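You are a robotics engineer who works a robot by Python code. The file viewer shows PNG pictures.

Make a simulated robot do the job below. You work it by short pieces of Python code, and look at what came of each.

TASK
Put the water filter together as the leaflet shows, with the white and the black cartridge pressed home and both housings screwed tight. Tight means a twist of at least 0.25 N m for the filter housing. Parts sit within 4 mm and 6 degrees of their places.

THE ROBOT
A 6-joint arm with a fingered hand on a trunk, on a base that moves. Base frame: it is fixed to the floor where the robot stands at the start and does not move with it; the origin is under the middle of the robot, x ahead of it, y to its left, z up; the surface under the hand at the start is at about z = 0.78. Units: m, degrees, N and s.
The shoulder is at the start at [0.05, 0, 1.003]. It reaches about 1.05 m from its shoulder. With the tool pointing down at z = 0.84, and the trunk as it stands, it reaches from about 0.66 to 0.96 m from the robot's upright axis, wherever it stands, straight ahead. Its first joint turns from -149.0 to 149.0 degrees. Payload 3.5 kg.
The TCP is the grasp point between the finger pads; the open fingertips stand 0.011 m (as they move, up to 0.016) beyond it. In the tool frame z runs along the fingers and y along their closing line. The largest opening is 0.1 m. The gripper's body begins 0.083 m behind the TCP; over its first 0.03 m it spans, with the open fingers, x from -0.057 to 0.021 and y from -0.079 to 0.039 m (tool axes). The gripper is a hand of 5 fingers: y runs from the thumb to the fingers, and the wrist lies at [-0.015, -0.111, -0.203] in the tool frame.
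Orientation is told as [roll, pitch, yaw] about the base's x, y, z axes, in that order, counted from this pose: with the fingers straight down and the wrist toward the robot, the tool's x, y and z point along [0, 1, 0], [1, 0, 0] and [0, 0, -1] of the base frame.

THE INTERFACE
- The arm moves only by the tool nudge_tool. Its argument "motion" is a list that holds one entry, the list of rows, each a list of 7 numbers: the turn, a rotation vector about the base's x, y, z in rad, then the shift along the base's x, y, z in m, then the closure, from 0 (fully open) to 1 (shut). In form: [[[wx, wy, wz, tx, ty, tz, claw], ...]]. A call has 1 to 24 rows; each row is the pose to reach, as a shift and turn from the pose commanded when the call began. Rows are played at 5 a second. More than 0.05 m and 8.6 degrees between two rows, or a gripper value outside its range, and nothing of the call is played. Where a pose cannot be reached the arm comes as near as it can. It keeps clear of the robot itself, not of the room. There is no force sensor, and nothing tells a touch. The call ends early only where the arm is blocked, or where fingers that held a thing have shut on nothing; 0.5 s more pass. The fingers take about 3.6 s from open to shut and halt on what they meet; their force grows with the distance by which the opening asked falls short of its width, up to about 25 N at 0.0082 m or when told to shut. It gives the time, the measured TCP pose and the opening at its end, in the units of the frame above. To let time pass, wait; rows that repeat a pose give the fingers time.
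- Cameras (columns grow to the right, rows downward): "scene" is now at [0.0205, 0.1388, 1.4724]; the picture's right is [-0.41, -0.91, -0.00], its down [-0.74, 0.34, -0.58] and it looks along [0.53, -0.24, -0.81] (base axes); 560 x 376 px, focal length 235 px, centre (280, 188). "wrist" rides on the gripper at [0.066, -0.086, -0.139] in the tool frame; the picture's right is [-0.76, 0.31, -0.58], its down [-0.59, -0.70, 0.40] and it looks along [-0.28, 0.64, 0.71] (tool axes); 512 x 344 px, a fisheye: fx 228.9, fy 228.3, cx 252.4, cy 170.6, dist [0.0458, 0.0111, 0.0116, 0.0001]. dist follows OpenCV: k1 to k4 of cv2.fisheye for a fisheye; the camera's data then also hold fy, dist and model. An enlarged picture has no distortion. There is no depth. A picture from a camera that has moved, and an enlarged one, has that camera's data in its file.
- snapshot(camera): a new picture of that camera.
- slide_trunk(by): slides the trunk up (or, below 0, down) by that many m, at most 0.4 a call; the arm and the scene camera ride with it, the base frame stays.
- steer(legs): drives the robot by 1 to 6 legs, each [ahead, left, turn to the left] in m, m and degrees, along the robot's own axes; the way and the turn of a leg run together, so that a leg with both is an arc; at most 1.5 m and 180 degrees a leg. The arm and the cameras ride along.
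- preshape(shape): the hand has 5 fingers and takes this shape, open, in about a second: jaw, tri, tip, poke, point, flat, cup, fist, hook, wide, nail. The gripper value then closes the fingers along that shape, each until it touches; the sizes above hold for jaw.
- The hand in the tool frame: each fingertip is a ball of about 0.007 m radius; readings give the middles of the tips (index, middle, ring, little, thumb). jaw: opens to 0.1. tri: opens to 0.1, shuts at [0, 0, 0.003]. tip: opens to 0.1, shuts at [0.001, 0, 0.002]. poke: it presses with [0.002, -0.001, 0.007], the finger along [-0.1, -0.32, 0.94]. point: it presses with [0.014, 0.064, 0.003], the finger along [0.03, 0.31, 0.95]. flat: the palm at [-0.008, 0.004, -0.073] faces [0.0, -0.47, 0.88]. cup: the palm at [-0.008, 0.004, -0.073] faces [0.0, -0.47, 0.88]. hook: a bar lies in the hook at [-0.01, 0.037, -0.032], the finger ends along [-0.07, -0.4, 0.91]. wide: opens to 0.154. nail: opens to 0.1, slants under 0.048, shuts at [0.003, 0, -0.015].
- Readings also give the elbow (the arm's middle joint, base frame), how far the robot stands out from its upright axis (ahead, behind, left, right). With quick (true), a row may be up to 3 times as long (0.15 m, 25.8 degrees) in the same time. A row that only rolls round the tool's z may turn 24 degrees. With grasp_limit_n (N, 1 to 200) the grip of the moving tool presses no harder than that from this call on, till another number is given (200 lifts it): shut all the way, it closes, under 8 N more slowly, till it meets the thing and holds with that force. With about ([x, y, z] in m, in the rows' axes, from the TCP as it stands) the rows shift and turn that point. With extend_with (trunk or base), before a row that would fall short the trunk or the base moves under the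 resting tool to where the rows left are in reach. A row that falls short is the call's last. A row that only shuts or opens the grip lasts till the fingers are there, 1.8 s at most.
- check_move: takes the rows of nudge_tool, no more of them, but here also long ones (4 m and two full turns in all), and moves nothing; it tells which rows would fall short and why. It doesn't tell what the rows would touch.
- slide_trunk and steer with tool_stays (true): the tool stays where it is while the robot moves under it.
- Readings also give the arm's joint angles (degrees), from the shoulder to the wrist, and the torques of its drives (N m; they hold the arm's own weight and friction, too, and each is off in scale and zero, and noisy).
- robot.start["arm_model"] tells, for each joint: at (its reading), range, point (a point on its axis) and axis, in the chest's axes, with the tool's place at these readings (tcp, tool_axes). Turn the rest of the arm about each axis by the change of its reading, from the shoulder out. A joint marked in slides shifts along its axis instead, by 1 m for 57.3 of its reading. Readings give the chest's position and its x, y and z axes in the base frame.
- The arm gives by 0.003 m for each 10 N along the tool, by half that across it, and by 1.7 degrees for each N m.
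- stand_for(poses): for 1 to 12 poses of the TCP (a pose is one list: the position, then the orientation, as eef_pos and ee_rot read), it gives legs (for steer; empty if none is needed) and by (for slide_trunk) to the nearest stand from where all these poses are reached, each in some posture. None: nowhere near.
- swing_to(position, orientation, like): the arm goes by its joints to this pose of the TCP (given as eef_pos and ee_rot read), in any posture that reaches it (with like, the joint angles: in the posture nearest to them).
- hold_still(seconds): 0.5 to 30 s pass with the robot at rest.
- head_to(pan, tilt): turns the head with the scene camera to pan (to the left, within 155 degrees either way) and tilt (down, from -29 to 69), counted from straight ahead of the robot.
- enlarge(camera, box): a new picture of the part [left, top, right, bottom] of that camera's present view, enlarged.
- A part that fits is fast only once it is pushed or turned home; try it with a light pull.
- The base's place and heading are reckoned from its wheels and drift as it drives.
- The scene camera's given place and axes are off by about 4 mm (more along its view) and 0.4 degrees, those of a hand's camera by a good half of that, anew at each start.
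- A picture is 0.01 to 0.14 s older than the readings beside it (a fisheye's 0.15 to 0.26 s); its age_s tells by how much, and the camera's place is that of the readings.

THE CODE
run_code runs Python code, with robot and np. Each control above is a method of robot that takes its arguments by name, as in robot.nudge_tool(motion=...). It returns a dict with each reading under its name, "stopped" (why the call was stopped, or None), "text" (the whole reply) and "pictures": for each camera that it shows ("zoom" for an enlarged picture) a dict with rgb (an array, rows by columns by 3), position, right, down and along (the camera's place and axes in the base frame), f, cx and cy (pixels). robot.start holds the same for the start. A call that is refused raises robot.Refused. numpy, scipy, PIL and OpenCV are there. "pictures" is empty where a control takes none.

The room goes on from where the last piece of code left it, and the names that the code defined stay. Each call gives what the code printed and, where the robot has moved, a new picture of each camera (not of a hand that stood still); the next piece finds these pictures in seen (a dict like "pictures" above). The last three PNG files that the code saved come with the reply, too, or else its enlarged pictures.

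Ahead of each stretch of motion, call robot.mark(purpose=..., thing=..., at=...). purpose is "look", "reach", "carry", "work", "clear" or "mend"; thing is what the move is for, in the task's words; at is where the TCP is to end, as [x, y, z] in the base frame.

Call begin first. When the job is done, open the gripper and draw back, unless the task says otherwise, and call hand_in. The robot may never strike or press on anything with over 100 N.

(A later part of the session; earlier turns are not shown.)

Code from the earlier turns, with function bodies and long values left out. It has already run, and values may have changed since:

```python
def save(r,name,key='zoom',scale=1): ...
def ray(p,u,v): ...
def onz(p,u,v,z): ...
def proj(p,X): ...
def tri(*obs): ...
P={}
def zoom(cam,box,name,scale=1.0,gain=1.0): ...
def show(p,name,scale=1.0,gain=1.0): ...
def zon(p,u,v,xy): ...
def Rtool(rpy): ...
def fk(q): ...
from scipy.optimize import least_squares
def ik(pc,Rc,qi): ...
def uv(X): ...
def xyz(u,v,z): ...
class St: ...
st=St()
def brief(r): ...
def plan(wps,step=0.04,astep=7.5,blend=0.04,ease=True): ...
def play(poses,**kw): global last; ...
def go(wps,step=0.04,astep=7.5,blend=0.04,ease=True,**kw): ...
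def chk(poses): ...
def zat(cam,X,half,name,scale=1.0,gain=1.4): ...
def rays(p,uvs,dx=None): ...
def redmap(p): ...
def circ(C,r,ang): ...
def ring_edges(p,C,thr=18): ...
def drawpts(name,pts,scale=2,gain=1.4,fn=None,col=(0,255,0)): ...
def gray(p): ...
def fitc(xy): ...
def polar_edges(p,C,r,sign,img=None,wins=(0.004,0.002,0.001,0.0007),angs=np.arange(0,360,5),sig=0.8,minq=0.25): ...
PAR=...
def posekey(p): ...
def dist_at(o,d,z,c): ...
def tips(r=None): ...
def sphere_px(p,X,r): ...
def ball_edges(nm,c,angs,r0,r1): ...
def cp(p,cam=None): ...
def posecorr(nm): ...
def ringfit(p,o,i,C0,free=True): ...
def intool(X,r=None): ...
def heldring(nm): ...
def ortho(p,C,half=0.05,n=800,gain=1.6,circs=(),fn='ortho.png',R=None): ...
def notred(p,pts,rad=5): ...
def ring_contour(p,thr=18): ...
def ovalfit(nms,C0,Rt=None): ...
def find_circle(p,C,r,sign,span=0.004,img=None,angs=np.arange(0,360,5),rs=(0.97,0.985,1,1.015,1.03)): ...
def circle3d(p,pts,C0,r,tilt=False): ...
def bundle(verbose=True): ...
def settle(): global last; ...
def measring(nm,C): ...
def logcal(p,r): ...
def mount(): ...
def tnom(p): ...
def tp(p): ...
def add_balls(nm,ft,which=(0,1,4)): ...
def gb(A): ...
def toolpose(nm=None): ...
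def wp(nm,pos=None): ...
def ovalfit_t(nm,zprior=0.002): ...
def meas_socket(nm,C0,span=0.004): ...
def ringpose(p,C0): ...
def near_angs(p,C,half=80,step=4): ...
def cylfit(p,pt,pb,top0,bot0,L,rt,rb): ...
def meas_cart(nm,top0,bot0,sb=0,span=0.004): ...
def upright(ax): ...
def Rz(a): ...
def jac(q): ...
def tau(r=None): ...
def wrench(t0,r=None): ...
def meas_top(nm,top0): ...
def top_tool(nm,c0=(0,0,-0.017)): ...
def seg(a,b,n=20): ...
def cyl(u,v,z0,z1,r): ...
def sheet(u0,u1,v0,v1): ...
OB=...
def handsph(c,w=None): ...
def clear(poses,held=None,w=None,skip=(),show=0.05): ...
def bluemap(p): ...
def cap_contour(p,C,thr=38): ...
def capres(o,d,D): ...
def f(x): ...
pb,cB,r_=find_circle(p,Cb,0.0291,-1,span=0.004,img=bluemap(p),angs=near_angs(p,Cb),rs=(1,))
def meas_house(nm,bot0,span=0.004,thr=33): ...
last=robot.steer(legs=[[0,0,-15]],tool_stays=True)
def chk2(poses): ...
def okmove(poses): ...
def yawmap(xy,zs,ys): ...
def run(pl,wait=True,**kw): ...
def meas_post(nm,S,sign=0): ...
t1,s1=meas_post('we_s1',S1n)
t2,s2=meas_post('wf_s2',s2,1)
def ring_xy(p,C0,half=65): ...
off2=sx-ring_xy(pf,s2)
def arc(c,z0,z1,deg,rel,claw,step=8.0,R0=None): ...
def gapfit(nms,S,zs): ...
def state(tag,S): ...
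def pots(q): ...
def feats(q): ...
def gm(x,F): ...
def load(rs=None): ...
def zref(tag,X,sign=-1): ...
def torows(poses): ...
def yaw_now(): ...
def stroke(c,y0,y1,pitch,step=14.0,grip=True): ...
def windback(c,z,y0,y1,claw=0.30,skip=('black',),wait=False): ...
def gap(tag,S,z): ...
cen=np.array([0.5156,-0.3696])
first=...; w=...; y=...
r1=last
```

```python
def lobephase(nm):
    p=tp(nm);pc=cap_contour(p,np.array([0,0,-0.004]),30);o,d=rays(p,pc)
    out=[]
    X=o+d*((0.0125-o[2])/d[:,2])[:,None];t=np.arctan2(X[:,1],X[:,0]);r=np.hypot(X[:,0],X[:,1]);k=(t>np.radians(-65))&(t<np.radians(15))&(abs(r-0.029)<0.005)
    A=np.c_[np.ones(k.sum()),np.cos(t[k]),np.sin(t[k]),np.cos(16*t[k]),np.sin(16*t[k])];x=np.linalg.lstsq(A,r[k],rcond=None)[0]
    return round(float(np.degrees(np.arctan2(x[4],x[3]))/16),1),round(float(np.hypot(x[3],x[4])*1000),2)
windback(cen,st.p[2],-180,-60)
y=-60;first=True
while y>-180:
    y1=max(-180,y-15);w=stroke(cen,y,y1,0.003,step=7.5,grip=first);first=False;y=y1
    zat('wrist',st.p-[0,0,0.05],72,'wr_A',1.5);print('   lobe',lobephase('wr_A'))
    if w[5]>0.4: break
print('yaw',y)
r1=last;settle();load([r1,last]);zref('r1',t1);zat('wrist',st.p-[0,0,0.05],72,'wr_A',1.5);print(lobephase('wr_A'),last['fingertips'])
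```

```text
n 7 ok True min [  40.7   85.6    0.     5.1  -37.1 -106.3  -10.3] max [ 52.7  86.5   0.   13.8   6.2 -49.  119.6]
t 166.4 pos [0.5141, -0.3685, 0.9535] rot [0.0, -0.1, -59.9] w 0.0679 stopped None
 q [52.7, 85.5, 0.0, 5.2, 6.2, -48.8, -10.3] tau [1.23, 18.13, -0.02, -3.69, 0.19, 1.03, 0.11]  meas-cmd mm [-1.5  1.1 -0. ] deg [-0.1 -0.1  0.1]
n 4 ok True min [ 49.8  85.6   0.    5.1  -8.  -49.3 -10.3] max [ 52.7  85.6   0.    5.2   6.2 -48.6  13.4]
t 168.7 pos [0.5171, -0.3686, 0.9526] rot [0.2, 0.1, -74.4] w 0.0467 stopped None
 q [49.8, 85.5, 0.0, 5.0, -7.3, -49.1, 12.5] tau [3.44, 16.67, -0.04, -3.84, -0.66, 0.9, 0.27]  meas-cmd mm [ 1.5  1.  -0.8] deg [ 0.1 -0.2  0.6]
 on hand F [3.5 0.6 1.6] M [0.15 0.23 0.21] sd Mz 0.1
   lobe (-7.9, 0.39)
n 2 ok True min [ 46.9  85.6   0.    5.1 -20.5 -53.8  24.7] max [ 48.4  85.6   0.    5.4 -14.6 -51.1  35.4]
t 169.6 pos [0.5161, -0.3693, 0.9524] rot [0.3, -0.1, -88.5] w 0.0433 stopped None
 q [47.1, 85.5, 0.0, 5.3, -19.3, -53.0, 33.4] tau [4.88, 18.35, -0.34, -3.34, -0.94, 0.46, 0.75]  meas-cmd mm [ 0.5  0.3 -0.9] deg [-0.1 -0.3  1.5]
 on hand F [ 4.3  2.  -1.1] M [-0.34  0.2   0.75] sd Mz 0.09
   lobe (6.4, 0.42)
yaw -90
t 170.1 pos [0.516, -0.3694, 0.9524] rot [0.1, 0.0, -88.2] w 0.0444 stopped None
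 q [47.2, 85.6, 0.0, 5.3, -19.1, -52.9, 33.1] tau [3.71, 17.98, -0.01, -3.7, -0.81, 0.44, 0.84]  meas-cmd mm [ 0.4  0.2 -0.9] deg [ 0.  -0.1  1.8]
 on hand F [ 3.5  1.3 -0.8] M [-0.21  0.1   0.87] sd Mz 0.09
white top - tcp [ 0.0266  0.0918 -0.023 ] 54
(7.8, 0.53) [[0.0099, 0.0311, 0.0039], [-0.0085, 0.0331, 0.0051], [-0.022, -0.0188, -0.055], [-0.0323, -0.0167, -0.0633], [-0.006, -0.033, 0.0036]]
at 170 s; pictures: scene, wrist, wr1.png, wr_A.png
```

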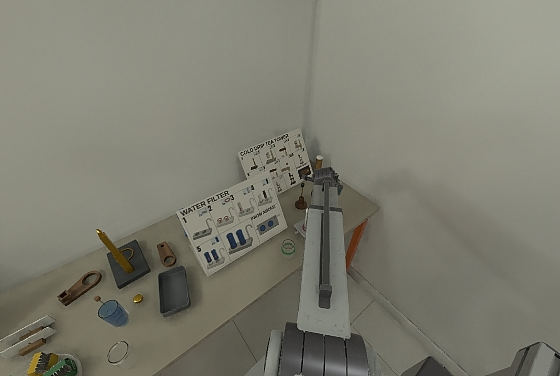

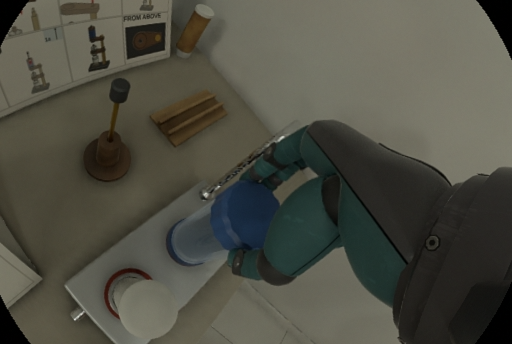

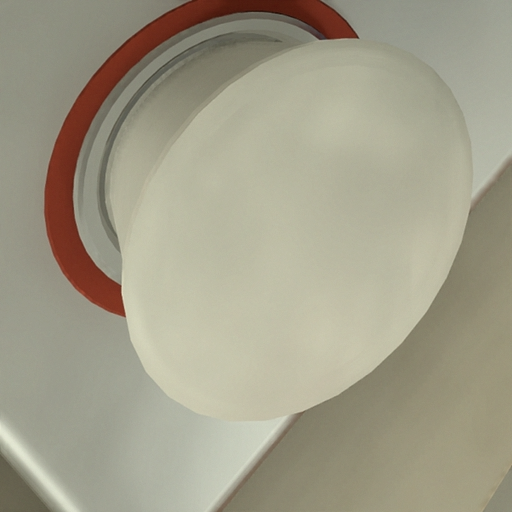

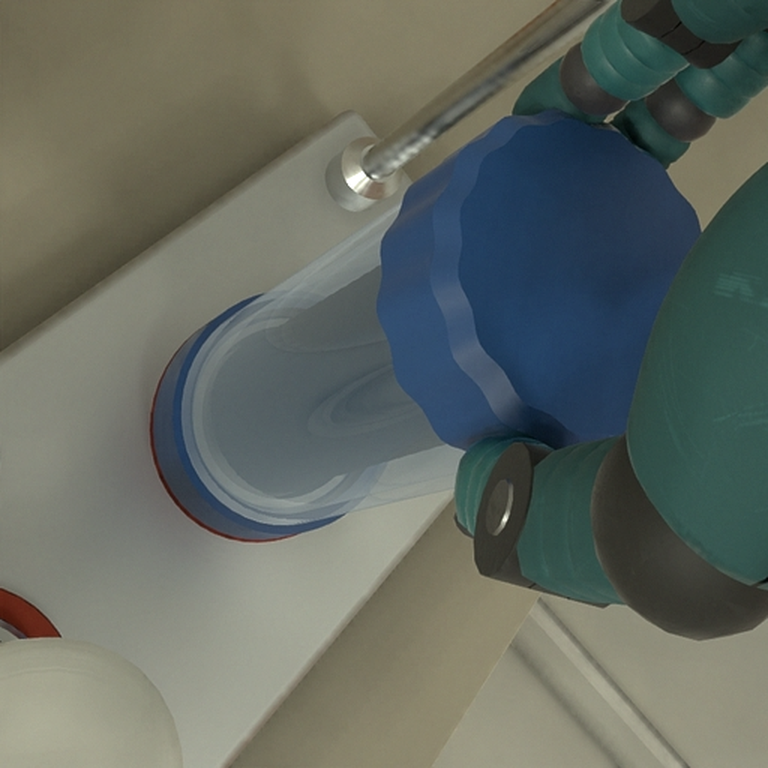

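```python
robot.mark(purpose='clear',thing='filter housing',at=(st.p+[0,0,0.05]).tolist())
play([(st.p.copy(),Rtool([0,0,-86]),0.30)])
OB['h2']=cyl(*uv(np.r_[cen,0])[:2],.81,.961,.03)
HB=np.r_[cB[:2],0.928];Rg=Rtool([0,0,-105])
pl=plan([(st.p+[0,0,0.05],None,0.28),(xyz(0.69,-0.05,1.06),[0,0,-92],0.22),(xyz(0.80,0.20,1.10),[0,0,-100],0.2),(HB+[0,0,0.17],Rg,None),(HB+[0,0,0.028],Rg,None)],step=0.04,blend=0.03)
assert clear(pl[1:],skip=('black','h2'))>0.012
robot.mark(purpose='reach',thing='second filter housing',at=(HB-[0,0,0.01]).tolist())
run(pl)
zat('wrist',HB-[0,0,0.04],62,'ws_B',1.5);logcal(P['ws_B'],last)
bB,axB=meas_house('ws_B',np.r_[cB[:2],0.784],0.007)
gap('t2',s2,0.816)
```

```text
t 170.7 pos [0.514, -0.3701, 0.9537] rot [0.3, 0.1, -85.6] w 0.0519 stopped None
 q [47.8, 85.6, 0.0, 5.2, -16.9, -52.0, 29.1] tau [1.28, 18.07, -0.06, -3.87, -0.56, 0.9, 0.04]  meas-cmd mm [-1.6 -0.5  0.4] deg [ 0.1 -0.3  0.4]
clearance {'leaf': (0.039, 21, 6), 'tap': (0.044, 0, 19)}
n 23 ok True min [  -9.9   87.     0.     4.2  -37.4 -101.    29.1] max [ 47.7  99.3   0.   16.6 -17.  -54.3  99.7]
t 177.0 pos [0.9814, 0.0642, 0.9545] rot [0.1, 0.1, -104.9] w 0.0804 stopped None
 q [-9.7, 86.8, 0.0, 16.5, -36.5, -93.0, 99.6] tau [1.49, 22.34, -0.24, -2.58, -0.87, 0.37, 0.13]  meas-cmd mm [-1.1 -1.5 -1.5] deg [ 0.1 -0.1  0.1]
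t 177.5 pos [0.9813, 0.0637, 0.9544] rot [0.1, 0.1, -104.9] w 0.0804 stopped None
 q [-9.6, 86.8, 0.0, 16.5, -36.5, -93.0, 99.6] tau [0.51, 22.45, -0.15, -2.49, -0.88, 0.23, 0.05]  meas-cmd mm [-1.2 -2.  -1.6] deg [ 0.1 -0.1  0.1]
housing bottom [0.9881 0.0656 0.7839] top [0.988  0.0656 0.9279] tilt [-0.   -0.04] n 32 107 med 0.285 bottom-tcp [ 0.0056 -0.0001 -0.1721]
 if concentric z [0.8162] res 0.12 free [-0.0047  0.0147  0.834 ]
rings [ 0.542  -0.2809] [ 0.5128 -0.3709]
at 177 s; pictures: scene, wrist, ws_B.png, house.png, st2.png
```

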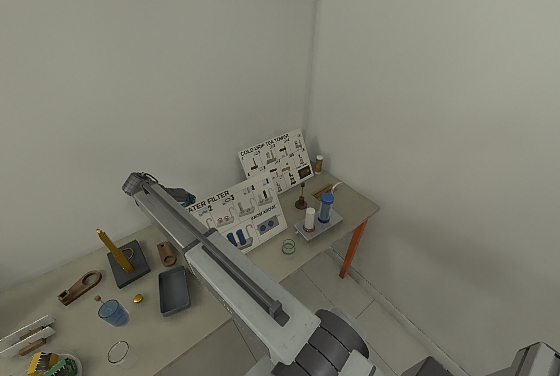

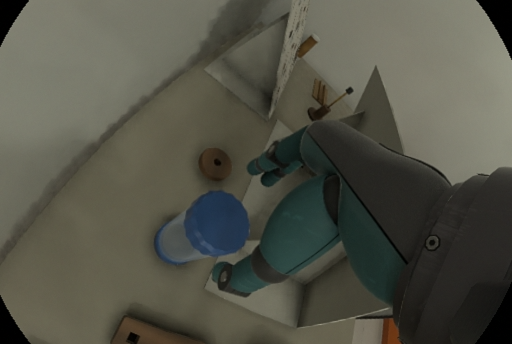

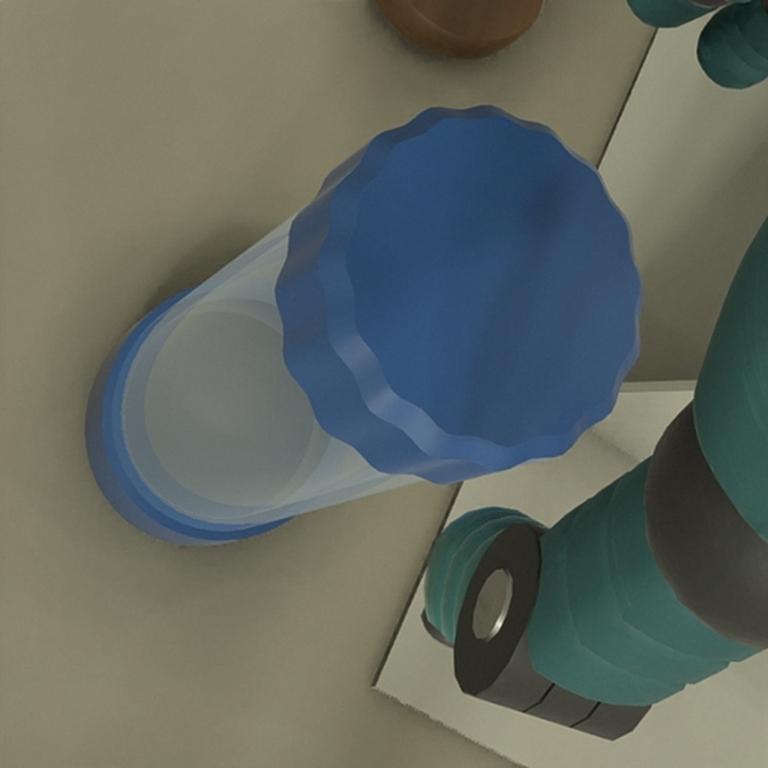

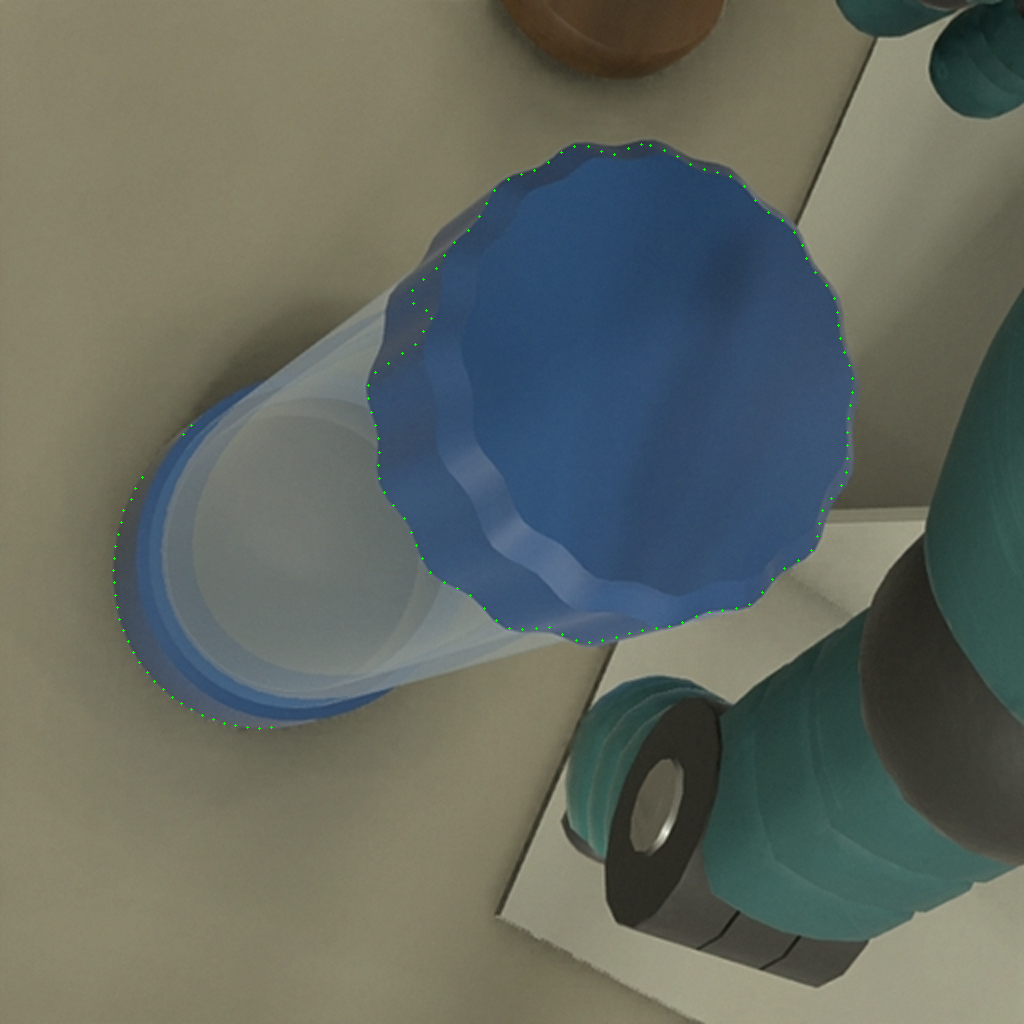

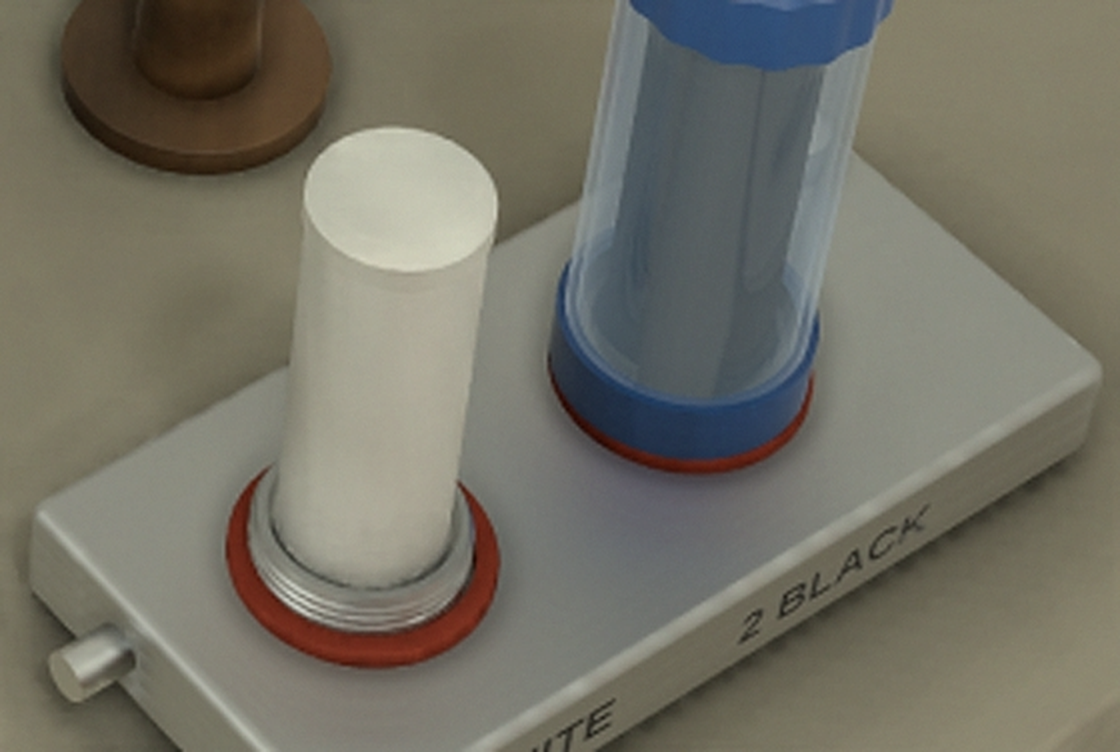

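```python
g=np.r_[bB[:2],0.9195]-st.R@np.array([0.0,0.0003,0])
robot.mark(purpose='reach',thing='second filter housing',at=g.tolist())
pl=plan([(g+[0,0,0.022],None,0.24),(g,None,0.30)],step=0.02,blend=0.003)+[(g,st.R,0.36),(g,st.R,1.0)]
assert clear(pl)>0.012
run(pl)
zat('wrist',g-[0,0,0.04],72,'wu_B',1);logcal(P['wu_B'],last)
b,ax=meas_house('wu_B',np.r_[bB[:2],0.7835])
S1n=np.array([0.5432,-0.2795,0.8285])
q=np.array([30,85,0,10,-34,-90,90.])
for y in range(-195,76,15):
    g=np.r_[S1n[:2],0.953];q=ik(np.array(last['chest axes'])@(g-np.array(last['chest position'])),np.array(last['chest axes'])@Rtool([0,0,y]),q);print(y,q.round(1),end=' ');clear([(g,Rtool([0,0,y]),0.3)],skip=('white','black'),show=0.03)
```

```text
clearance {'leaf': (0.041, 0, 6)}
n 5 ok True min [ -9.9  84.2   0.   16.8 -36.4 -92.7 100.1] max [ -9.8  86.2   0.   17.  -36.3 -91.2 101.3]
t 179.6 pos [0.9862, 0.0653, 0.917] rot [0.1, 0.2, -104.9] w 0.0525 stopped None
 q [-9.8, 84.1, 0.0, 17.0, -36.3, -91.0, 101.3] tau [0.86, 22.17, -0.22, -3.44, -0.88, 0.33, 0.15]  meas-cmd mm [-1.9 -0.5 -2.5] deg [ 0.2 -0.1  0.1]
t 180.1 pos [0.9862, 0.0652, 0.9168] rot [0.1, 0.1, -104.9] w 0.0506 stopped None
 q [-9.8, 84.1, 0.0, 17.0, -36.3, -91.0, 101.3] tau [0.74, 22.76, 0.13, -3.2, -0.92, 0.27, 0.08]  meas-cmd mm [-1.9 -0.6 -2.7] deg [ 0.1 -0.1  0.1]
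housing bottom [0.9879 0.0638 0.7834] top [0.9879 0.0651 0.9274] tilt [-0.54 -0.01] n 32 50 med 0.219 bottom-tcp [-0.0002 -0.0021 -0.1361]
-195 [  37.    86.2    0.    11.9  -23.6 -115.2  138.3] clearance {}
-180 [  35.5   86.1    0.    10.6  -29.4 -109.1  125.4] clearance {}
-165 [  34.4   85.9    0.     9.1  -33.6 -101.6  113.2] clearance {}
-150 [ 33.9  85.7   0.    7.4 -36.2 -93.2 101.4] clearance {'h2': (0.023, 0, 16)}
-135 [ 34.1  85.5   0.    5.8 -37.  -83.9  89.4] clearance {'h2': (0.015, 0, 16)}
-120 [ 35.1  85.3   0.    4.2 -35.9 -74.2  76.5] clearance {'h2': (0.012, 0, 16)}
-105 [ 36.9  85.    0.    2.8 -32.1 -64.5  61.8] clearance {'h2': (0.013, 0, 20)}
-90 [ 39.5  84.9   0.    1.8 -24.8 -56.   44.1] clearance {'h2': (0.012, 0, 20)}
-75 [ 42.7  84.8   0.    1.3 -13.4 -49.8  22.7] clearance {'h2': (0.017, 0, 20)}
-60 [ 46.   84.8   0.    1.3   1.  -47.8  -1.5] clearance {'h2': (0.026, 0, 20)}
-45 [ 49.2  84.9   0.    1.8  15.  -50.4 -25.3] clearance {}
-30 [ 51.8  85.    0.    2.8  25.7 -56.7 -45.7] clearance {}
-15 [ 53.7  85.2   0.    4.1  32.4 -65.1 -62.4] clearance {}
0 [ 54.7  85.4   0.    5.7  36.  -74.3 -76.4] clearance {}
15 [ 55.   85.7   0.    7.3  37.2 -83.6 -88.7] clearance {}
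30 [  54.5   85.9    0.     9.    36.5  -92.5 -100.1] clearance {'h2': (0.028, 0, 13)}
45 [  53.4   86.     0.    10.5   34.2 -100.7 -111.5] clearance {'h2': (0.018, 0, 13)}
60 [  51.9   86.2    0.    11.8   30.4 -108.  -123.1] clearance {'h2': (0.011, 0, 13)}
75 [  50.    86.3    0.    12.9   25.1 -114.2 -135.5] clearance {'h2': (0.009, 0, 13)}
at 180 s; pictures: scene, wrist, wu_B.png, house.png
```

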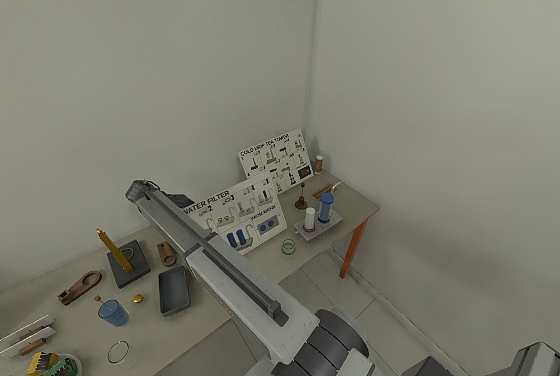

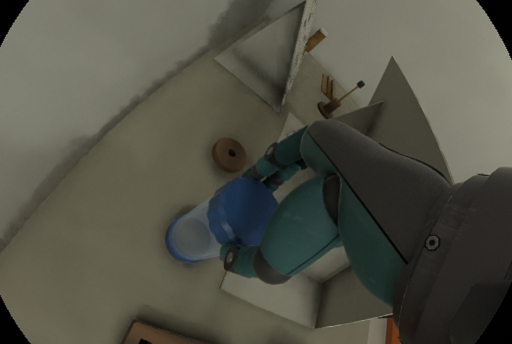

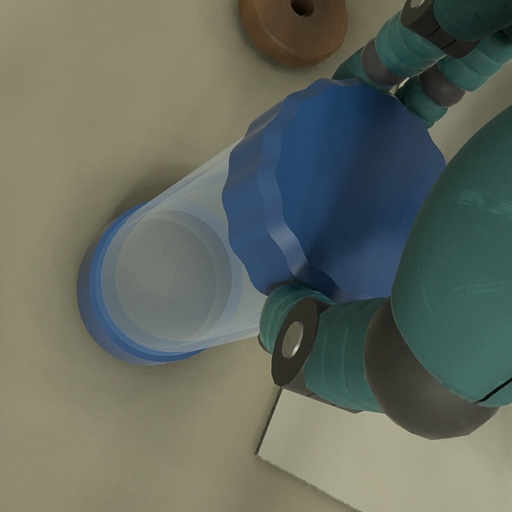

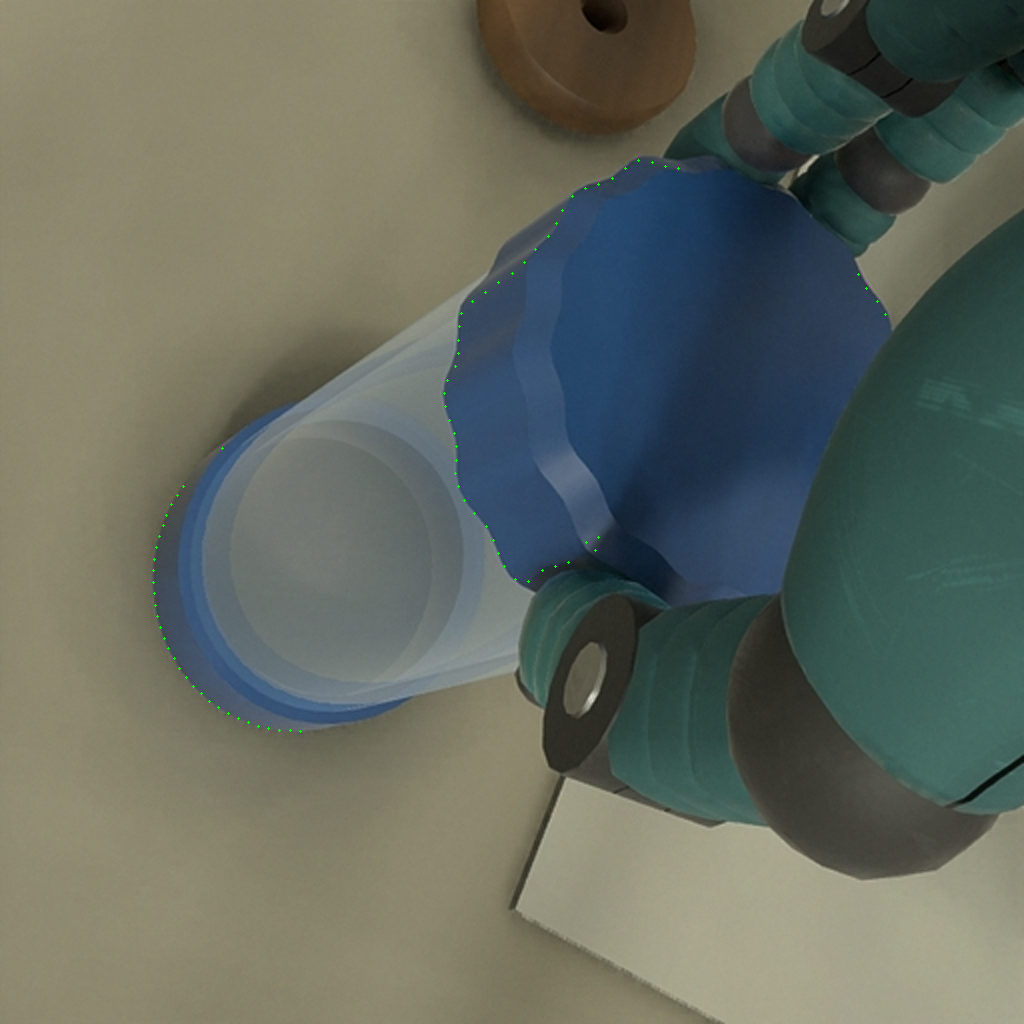

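```python
dR=Rz(102)@upright(ax);Rn=dR@st.R;rel=dR@(b-st.p)
hov=np.r_[S1n[:2]+[0,0.001],0.950]-rel
pl=plan([(st.p+[0,0,0.08],None,None),(xyz(0.92,0.29,1.21),Rz(-82)@Rn,None),(xyz(0.78,0.12,1.235),Rz(-48)@Rn,None),(hov+[0,0,0.06],Rz(-8)@Rn,None),(hov,Rn,None)],step=0.045,astep=8.3,blend=0.03)
assert clear(pl,(-0.01,0.138,0.029),0.055,skip=('white',))>0.02
robot.mark(purpose='carry',thing='second filter housing',at=(np.r_[S1n[:2],0.825]-rel).tolist())
run(pl)
zat('wrist',st.p-[0,0,0.05],72,'wv_B',1);logcal(P['wv_B'],last)
b,ax=meas_house('wv_B',st.p+rel)
zat('wrist',np.r_[S1n[:2],0.90],34,'wv_s1',1.5);t1,s1=meas_post('wv_s1',S1n,-1)
zat('scene',np.r_[S1n[:2],0.91],45,'s_v1',1.5);
```

```text
clearance {'leaf': (0.024, 9, 52), 'black': (0.047, 20, 52), 'h2': (0.032, 20, 52)}
n 21 ok True min [ -9.9  86.    0.    3.9 -36.9 -95.7 -65.9] max [ 54.5 113.2   0.   16.9  33.3 -75.6 100.2]
t 184.8 pos [0.5404, -0.2801, 1.087] rot [-0.3, 0.8, -3.1] w 0.0501 stopped None
 q [54.4, 99.0, 0.0, 5.7, 32.9, -83.7, -65.7] tau [0.61, 18.4, -0.04, 3.54, 0.74, 0.62, 0.21]  meas-cmd mm [-2.  -1.6  0.9] deg [-0.1  0.3 -0.1]
t 185.3 pos [0.5404, -0.2801, 1.0873] rot [-0.3, 0.8, -3.1] w 0.0501 stopped None
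 q [54.4, 99.0, 0.0, 5.7, 32.8, -83.7, -65.7] tau [0.82, 18.07, 0.11, 3.33, 0.79, 0.72, 0.14]  meas-cmd mm [-2.  -1.6  1.2] deg [-0.1  0.3 -0.1]
housing bottom [ 0.5432 -0.2783  0.95  ] top [ 0.543  -0.2783  1.094 ] tilt [ 0.01 -0.05] n 34 40 med 0.224 bottom-tcp [ 0.0008  0.0002 -0.1361]
wv_s1 cart top [ 0.5445 -0.2748  0.931 ] 0.0198 free z [ 0.5441 -0.2744  0.9323]
   socket [ 0.5447 -0.2768] 46
at 185 s; pictures: scene, wrist, wv_s1.png, wv_s1_o.png, s_v1.png
```

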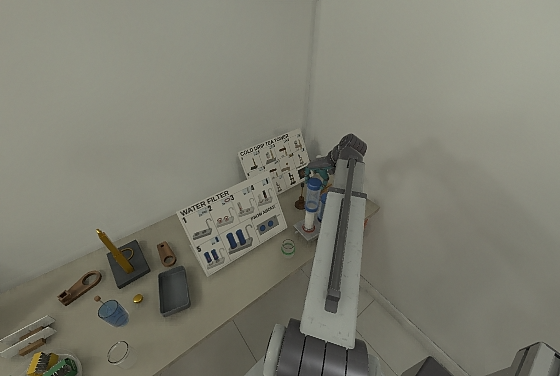

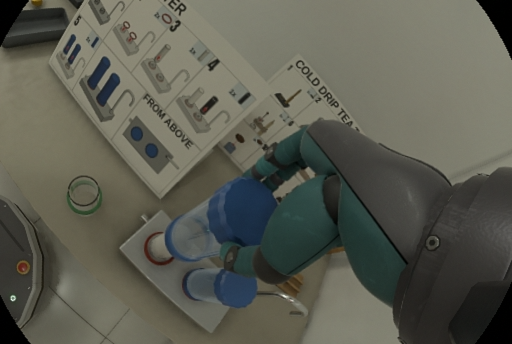

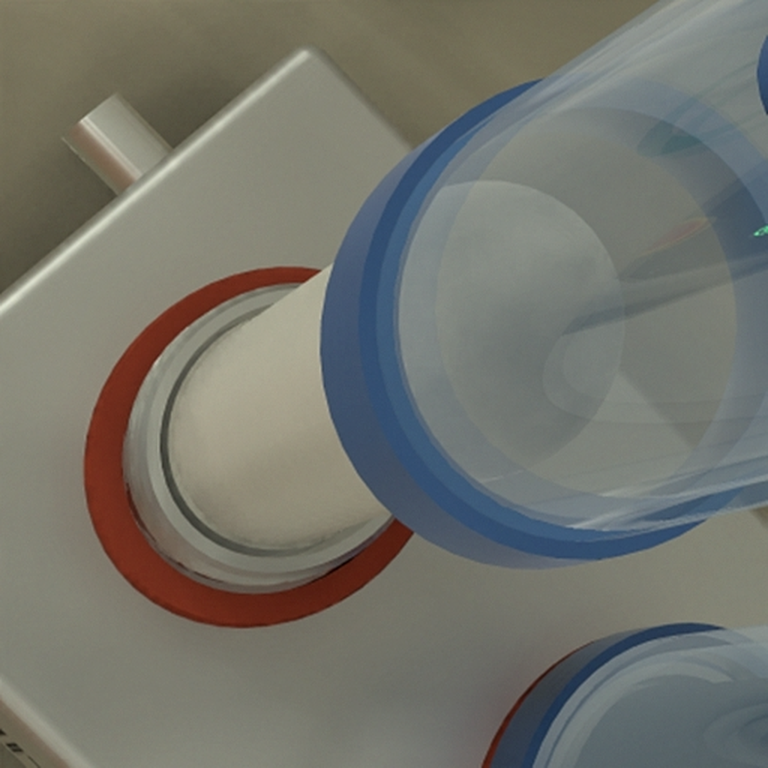

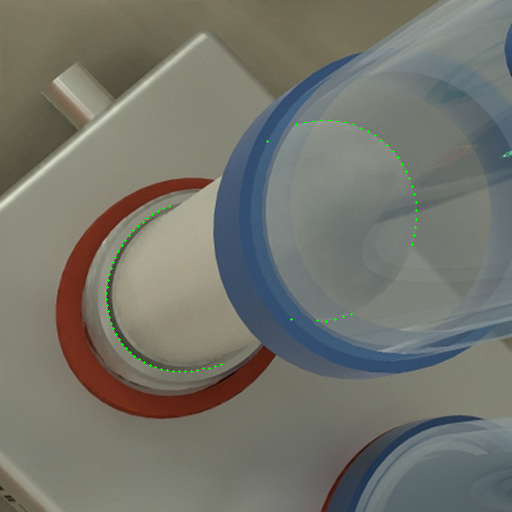

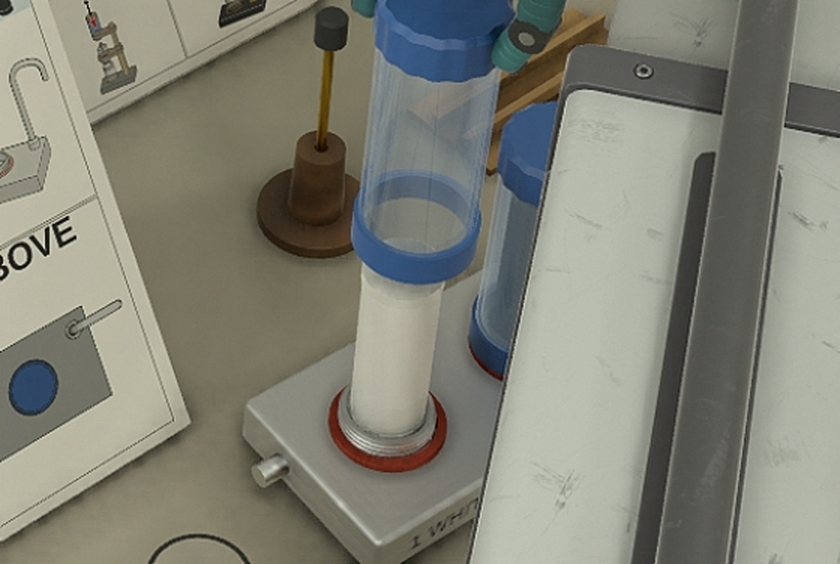

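```python
pf=cp('wv_s1');ps,Cs,_=find_circle(pf,S1n,0.0211,1,span=0.004,angs=near_angs(pf,s1,90),rs=(1,));o,d=rays(pf,ps);sx=least_squares(lambda x:(dist_at(o,d,0.8285,x)-PAR['sr'][0])*1000,Cs[:2],loss='cauchy',f_scale=.2).x
off2_s2=off2.copy();off2=sx-ring_xy(pf,S1n);print('ring->socket',off2)
rel=b-st.p
run(plan([(np.r_[t1[:2]+[0,-0.001],0.938]-rel,None,None),(np.r_[s1[:2],0.843]-rel,None,None)],step=0.02,blend=0.003))
load()
zat('wrist',st.p-[0,0,0.05],72,'ww_B',1);logcal(P['ww_B'],last)
b,ax=meas_house('ww_B',st.p+rel)
zat('wrist',np.r_[S1n[:2],0.835],32,'ww_s1',1.5)
zat('scene',np.r_[S1n[:2],0.84],18,'s_w1',1.5)
s1g=ring_xy(wp('ww_s1'),s1)+off2;print('socket',s1g);gapfit([cp('ww_s1'),cp('s_w1')],S1n,[0.841])
```

```text
ring->socket [0.001  0.0004]
n 7 ok True min [ 54.1  88.1   0.    5.1  33.2 -82.6 -71.6] max [ 54.1  97.9   0.    5.4  34.3 -74.5 -66.1]
t 187.6 pos [0.5422, -0.2784, 0.9807] rot [-0.3, 0.8, -3.1] w 0.0499 stopped None
 q [54.0, 88.4, 0.0, 5.1, 33.8, -74.6, -71.3] tau [0.38, 17.63, -0.17, -1.57, 0.81, 0.68, 0.11]  meas-cmd mm [-1.7 -1.4  1.6] deg [-0.1  0.3 -0.1]
t 188.1 pos [0.5422, -0.2785, 0.9806] rot [-0.3, 0.8, -3.1] w 0.0499 stopped None
 q [54.0, 88.4, 0.0, 5.1, 33.8, -74.6, -71.3] tau [0.76, 17.58, 0.3, -1.53, 0.76, 0.68, 0.14]  meas-cmd mm [-1.7 -1.5  1.5] deg [-0.1  0.3 -0.1]
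 on hand F [-0.4  0.  -0.2] M [ 0.05 -0.01  0.03] sd Mz 0.06
housing bottom [ 0.5447 -0.277   0.843 ] top [ 0.5444 -0.2773  0.987 ] tilt [ 0.14 -0.11] n 33 42 med 0.344 bottom-tcp [ 0.0008 -0.     -0.1361]
socket [ 0.5433 -0.2792]
 if concentric z [0.8424] res 1.46 free [0.0014 0.0035 0.8478]
 if concentric z [0.8412] res 1.29 free [-0.0015  0.0108  0.854 ]
joint: offset from socket [0.0015 0.0022] z 0.8426
at 188 s; pictures: scene, wrist, house.png, ww_s1.png, s_w1.png
```

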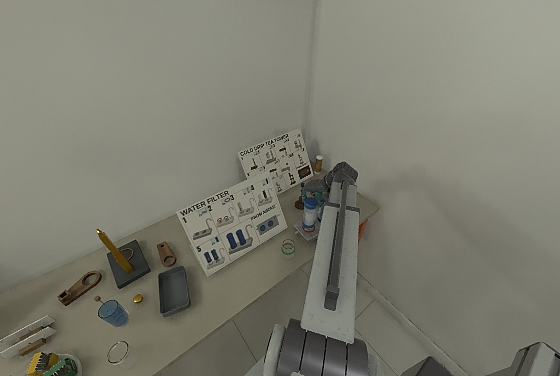

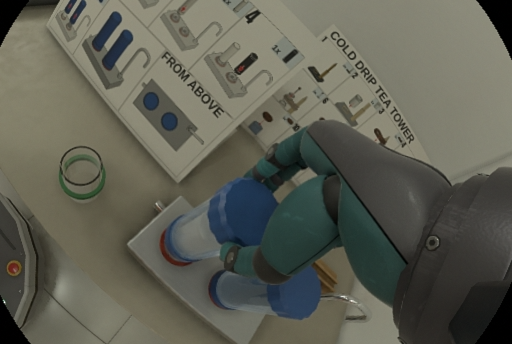

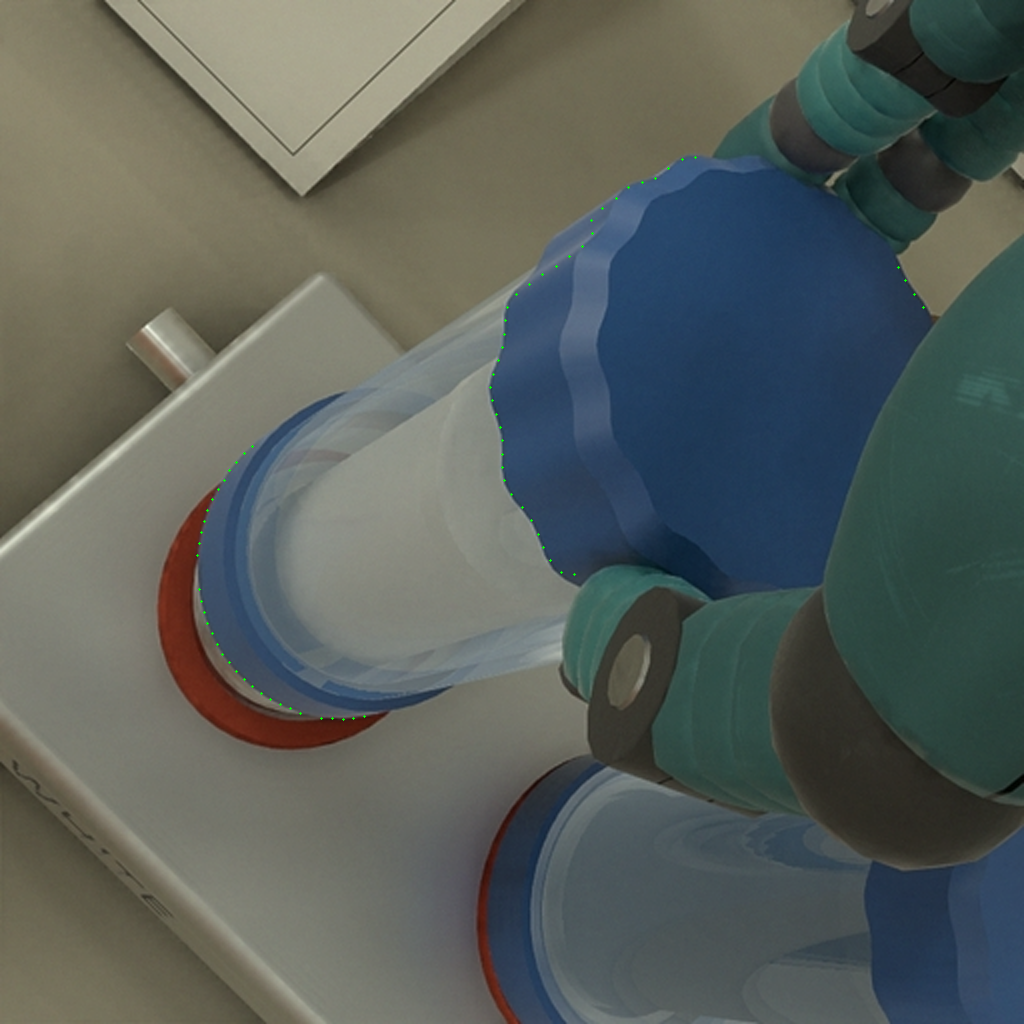

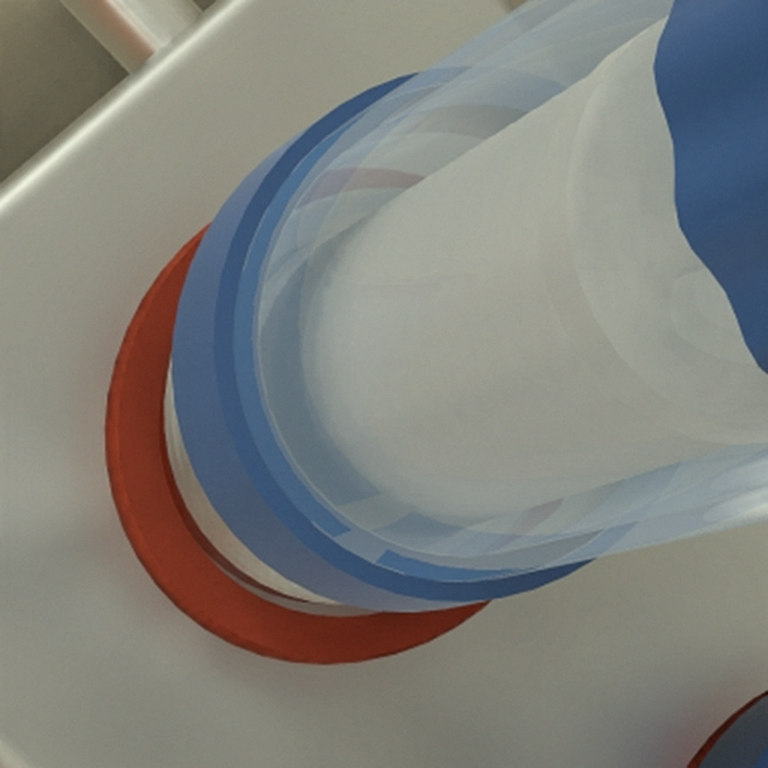

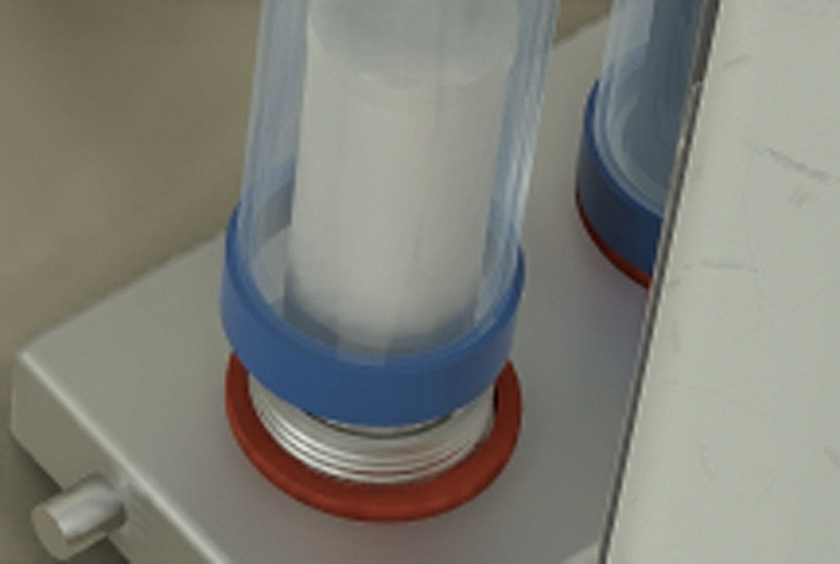

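```python
rel=b-st.p
robot.mark(purpose='carry',thing='second filter housing',at=(np.r_[s1g,0.824]-rel).tolist())
play([(np.r_[s1g,z]-rel,st.R,1.0) for z in(0.838,0.832,0.828,0.8255,0.8235)]);r1=last;settle();load([r1,last])
zat('wrist',np.r_[S1n[:2],0.825],32,'wx_s1',1.5)
zat('scene',np.r_[S1n[:2],0.83],18,'s_x1',1.5);gapfit([cp('wx_s1'),cp('s_x1')],S1n,[0.825])
```

```text
t 189.4 pos [0.5412, -0.2794, 0.964] rot [-0.3, 0.7, -3.1] w 0.0499 stopped None
 q [54.2, 86.6, 0.0, 5.3, 34.2, -73.2, -72.5] tau [1.55, 12.86, 0.24, -0.21, -0.21, 0.93, -0.04]  meas-cmd mm [-1.3 -0.2  4.4] deg [-0.1  0.2 -0.1]
t 189.9 pos [0.5412, -0.2794, 0.964] rot [-0.3, 0.7, -3.1] w 0.0499 stopped None
 q [54.2, 86.6, 0.0, 5.2, 34.2, -73.2, -72.5] tau [1.67, 13.5, 0.16, 0.05, -0.3, 0.95, -0.09]  meas-cmd mm [-1.3 -0.2  4.4] deg [-0.1  0.2 -0.1]
 on hand F [0.1 2.2 7.9] M [ 0.07  0.08 -0.03] sd Mz 0.06
 if concentric z [0.824] res 0.16 free [-0.0004  0.0016  0.8308]
 if concentric z [0.8245] res 0.17 free [-0.0036  0.0096  0.8377]
joint: offset from socket [-0.0002  0.0001] z 0.8248
at 190 s; pictures: scene, wrist, wx_s1.png, s_x1.png
```

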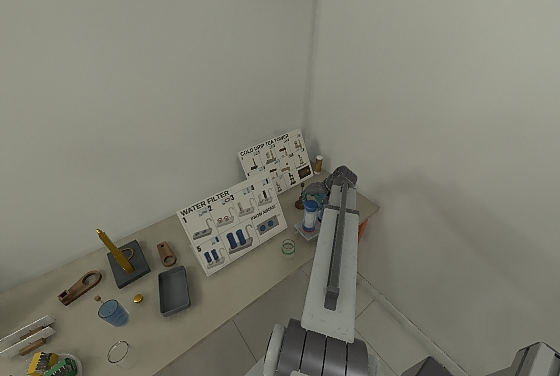

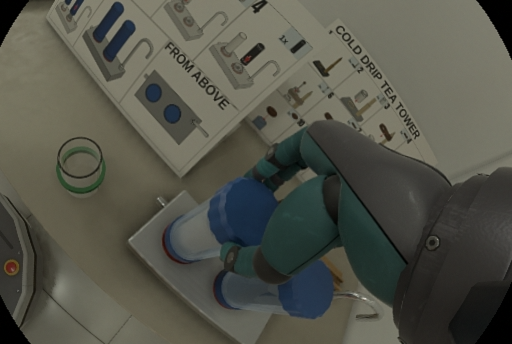

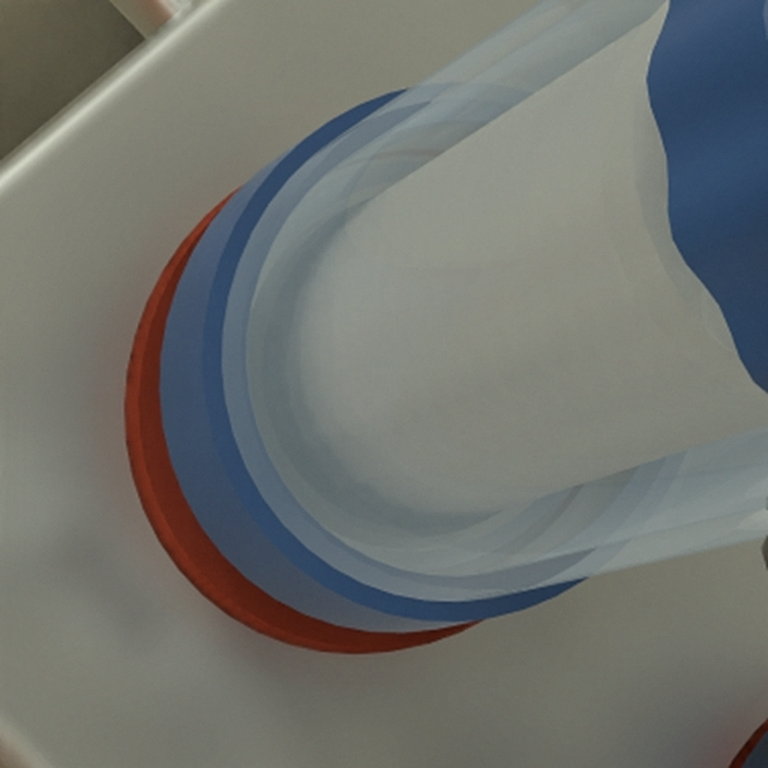

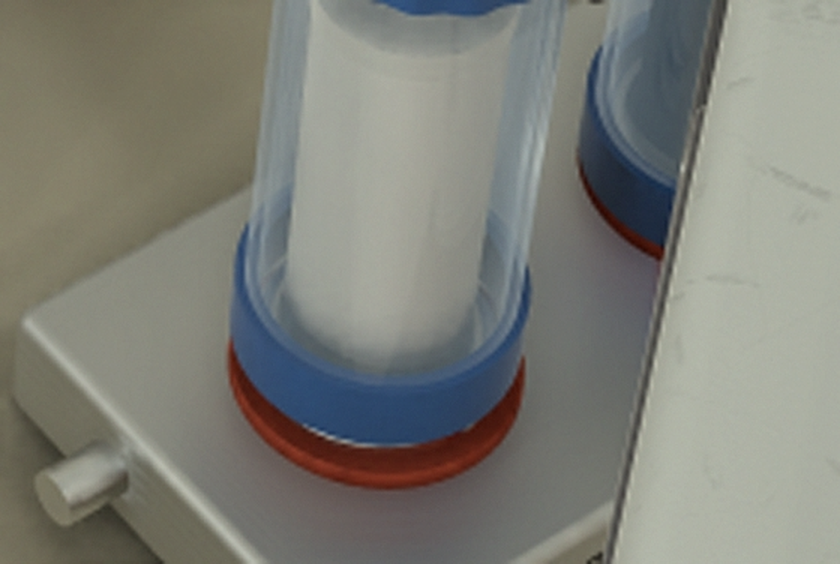

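```python
rel=np.array([0.0005,-0.0001,-0.1361]);cen1=(st.p+rel)[:2];zb=st.p[2]+rel[2]
robot.mark(purpose='work',thing='second filter housing',at=(st.p-[0,0,0.0015]).tolist())
pl=arc(cen1,zb+0.0005,zb-0.0005,-181,rel,1.0,step=12);assert clear(pl,None,0.055,skip=('black','white'))>0.008
pe=pl[-1];pl+=[(pe[0]+[0,0,0.003],pe[1],1.0),(pe[0]+[0,0,0.0045],pe[1],1.0)]
try: run(pl,wait=False)
except robot.Refused as e:
    print(e);pl=arc(cen1,zb+0.0005,zb-0.0005,-181,rel,1.0,step=8.3)+pl[-2:];run(pl,wait=False)
w=load();print(cen1,st.p)
```

```text
clearance {'h2': (0.021, 7, 20)}
n 18 ok True min [  33.9   85.6    0.     1.3  -36.5 -111.5  -62.2] max [ 53.4  87.    0.   11.   31.7 -49.2 128.6]
t 193.9 pos [0.5427, -0.2803, 0.9618] rot [0.0, 0.9, 176.0] w 0.0499 stopped None
 q [35.9, 87.1, 0.0, 10.8, -27.6, -111.1, 128.5] tau [0.1, 18.99, 0.17, -4.82, -0.41, -0.86, 0.04]  meas-cmd mm [-0.8 -0.9 -1.8] deg [-0.2 -0.4 -0. ]
 on hand F [ 0.2 -3.1 -0.7] M [-0.05 -0.13  0.03] sd Mz 0.06
[ 0.543  -0.2793] [ 0.5435 -0.2794  0.9636]
at 194 s; pictures: scene, wrist
```

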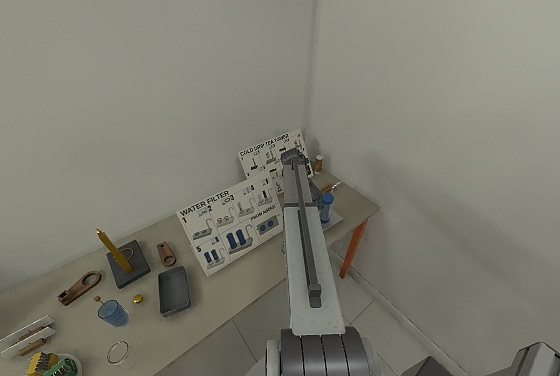

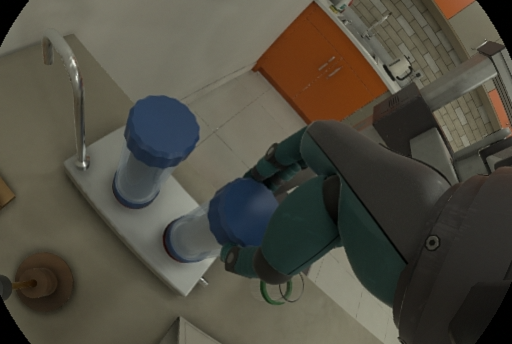

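```python
YA,YB=56,-184
fine=[(np.r_[cen1,0.954],Rtool([0,0,y]),0.31) for y in np.arange(YB,YA+1,4)];assert clear(fine,skip=('white','black'))>0.008
_mark=robot.mark
def stroke(c,y0,y1,pitch,step=14.0,grip=True):
    z=st.p[2];n=int(np.ceil((y0-y1)/step));g=np.r_[c[:2],z]
    pl=[(g,Rtool([0,0,y0]),0.37),(g,Rtool([0,0,y0]),1.0)] if grip else []
    pl+=[(g-[0,0,pitch*(y0-y1)/360*k/n],Rtool([0,0,y0+(y1-y0)*k/n]),1.0) for k in range(1,n+1)]
    robot.mark(purpose='work',thing='second filter housing',at=pl[-1][0].tolist())
    run(pl,wait=False);return load()
def gap1(tag,z):
    zat('scene',np.r_[S1n[:2],0.84],22,'s'+tag,1.5);p=cp('s'+tag);gapfit([p],S1n,[z]);print('ring',ring_xy(p,S1n,60))
windback(cen1,0.9615,YB,YA,claw=0.31)
gap1('y1',0.8235)
```

```text
clearance {'h2': (0.013, 23, 20)}
n 14 ok True min [  33.7   85.8    0.     1.1  -36.8 -111.6 -119.4] max [ 54.8  87.2   0.   11.4  37.1 -48.9 128.5]
t 198.0 pos [0.5412, -0.28, 0.9611] rot [-0.2, -0.1, 56.1] w 0.0686 stopped None
 q [52.4, 86.9, 0.0, 11.4, 31.7, -106.8, -119.6] tau [0.9, 19.21, -0.12, -4.18, 0.61, -0.06, 0.16]  meas-cmd mm [-1.8 -0.7 -0.4] deg [-0.  -0.2  0.1]
 if concentric z [0.8232] res 0.14 free [-0.0053  0.013   0.841 ]
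ring [ 0.5417 -0.2807]
at 198 s; pictures: scene, wrist, sy1.png
```

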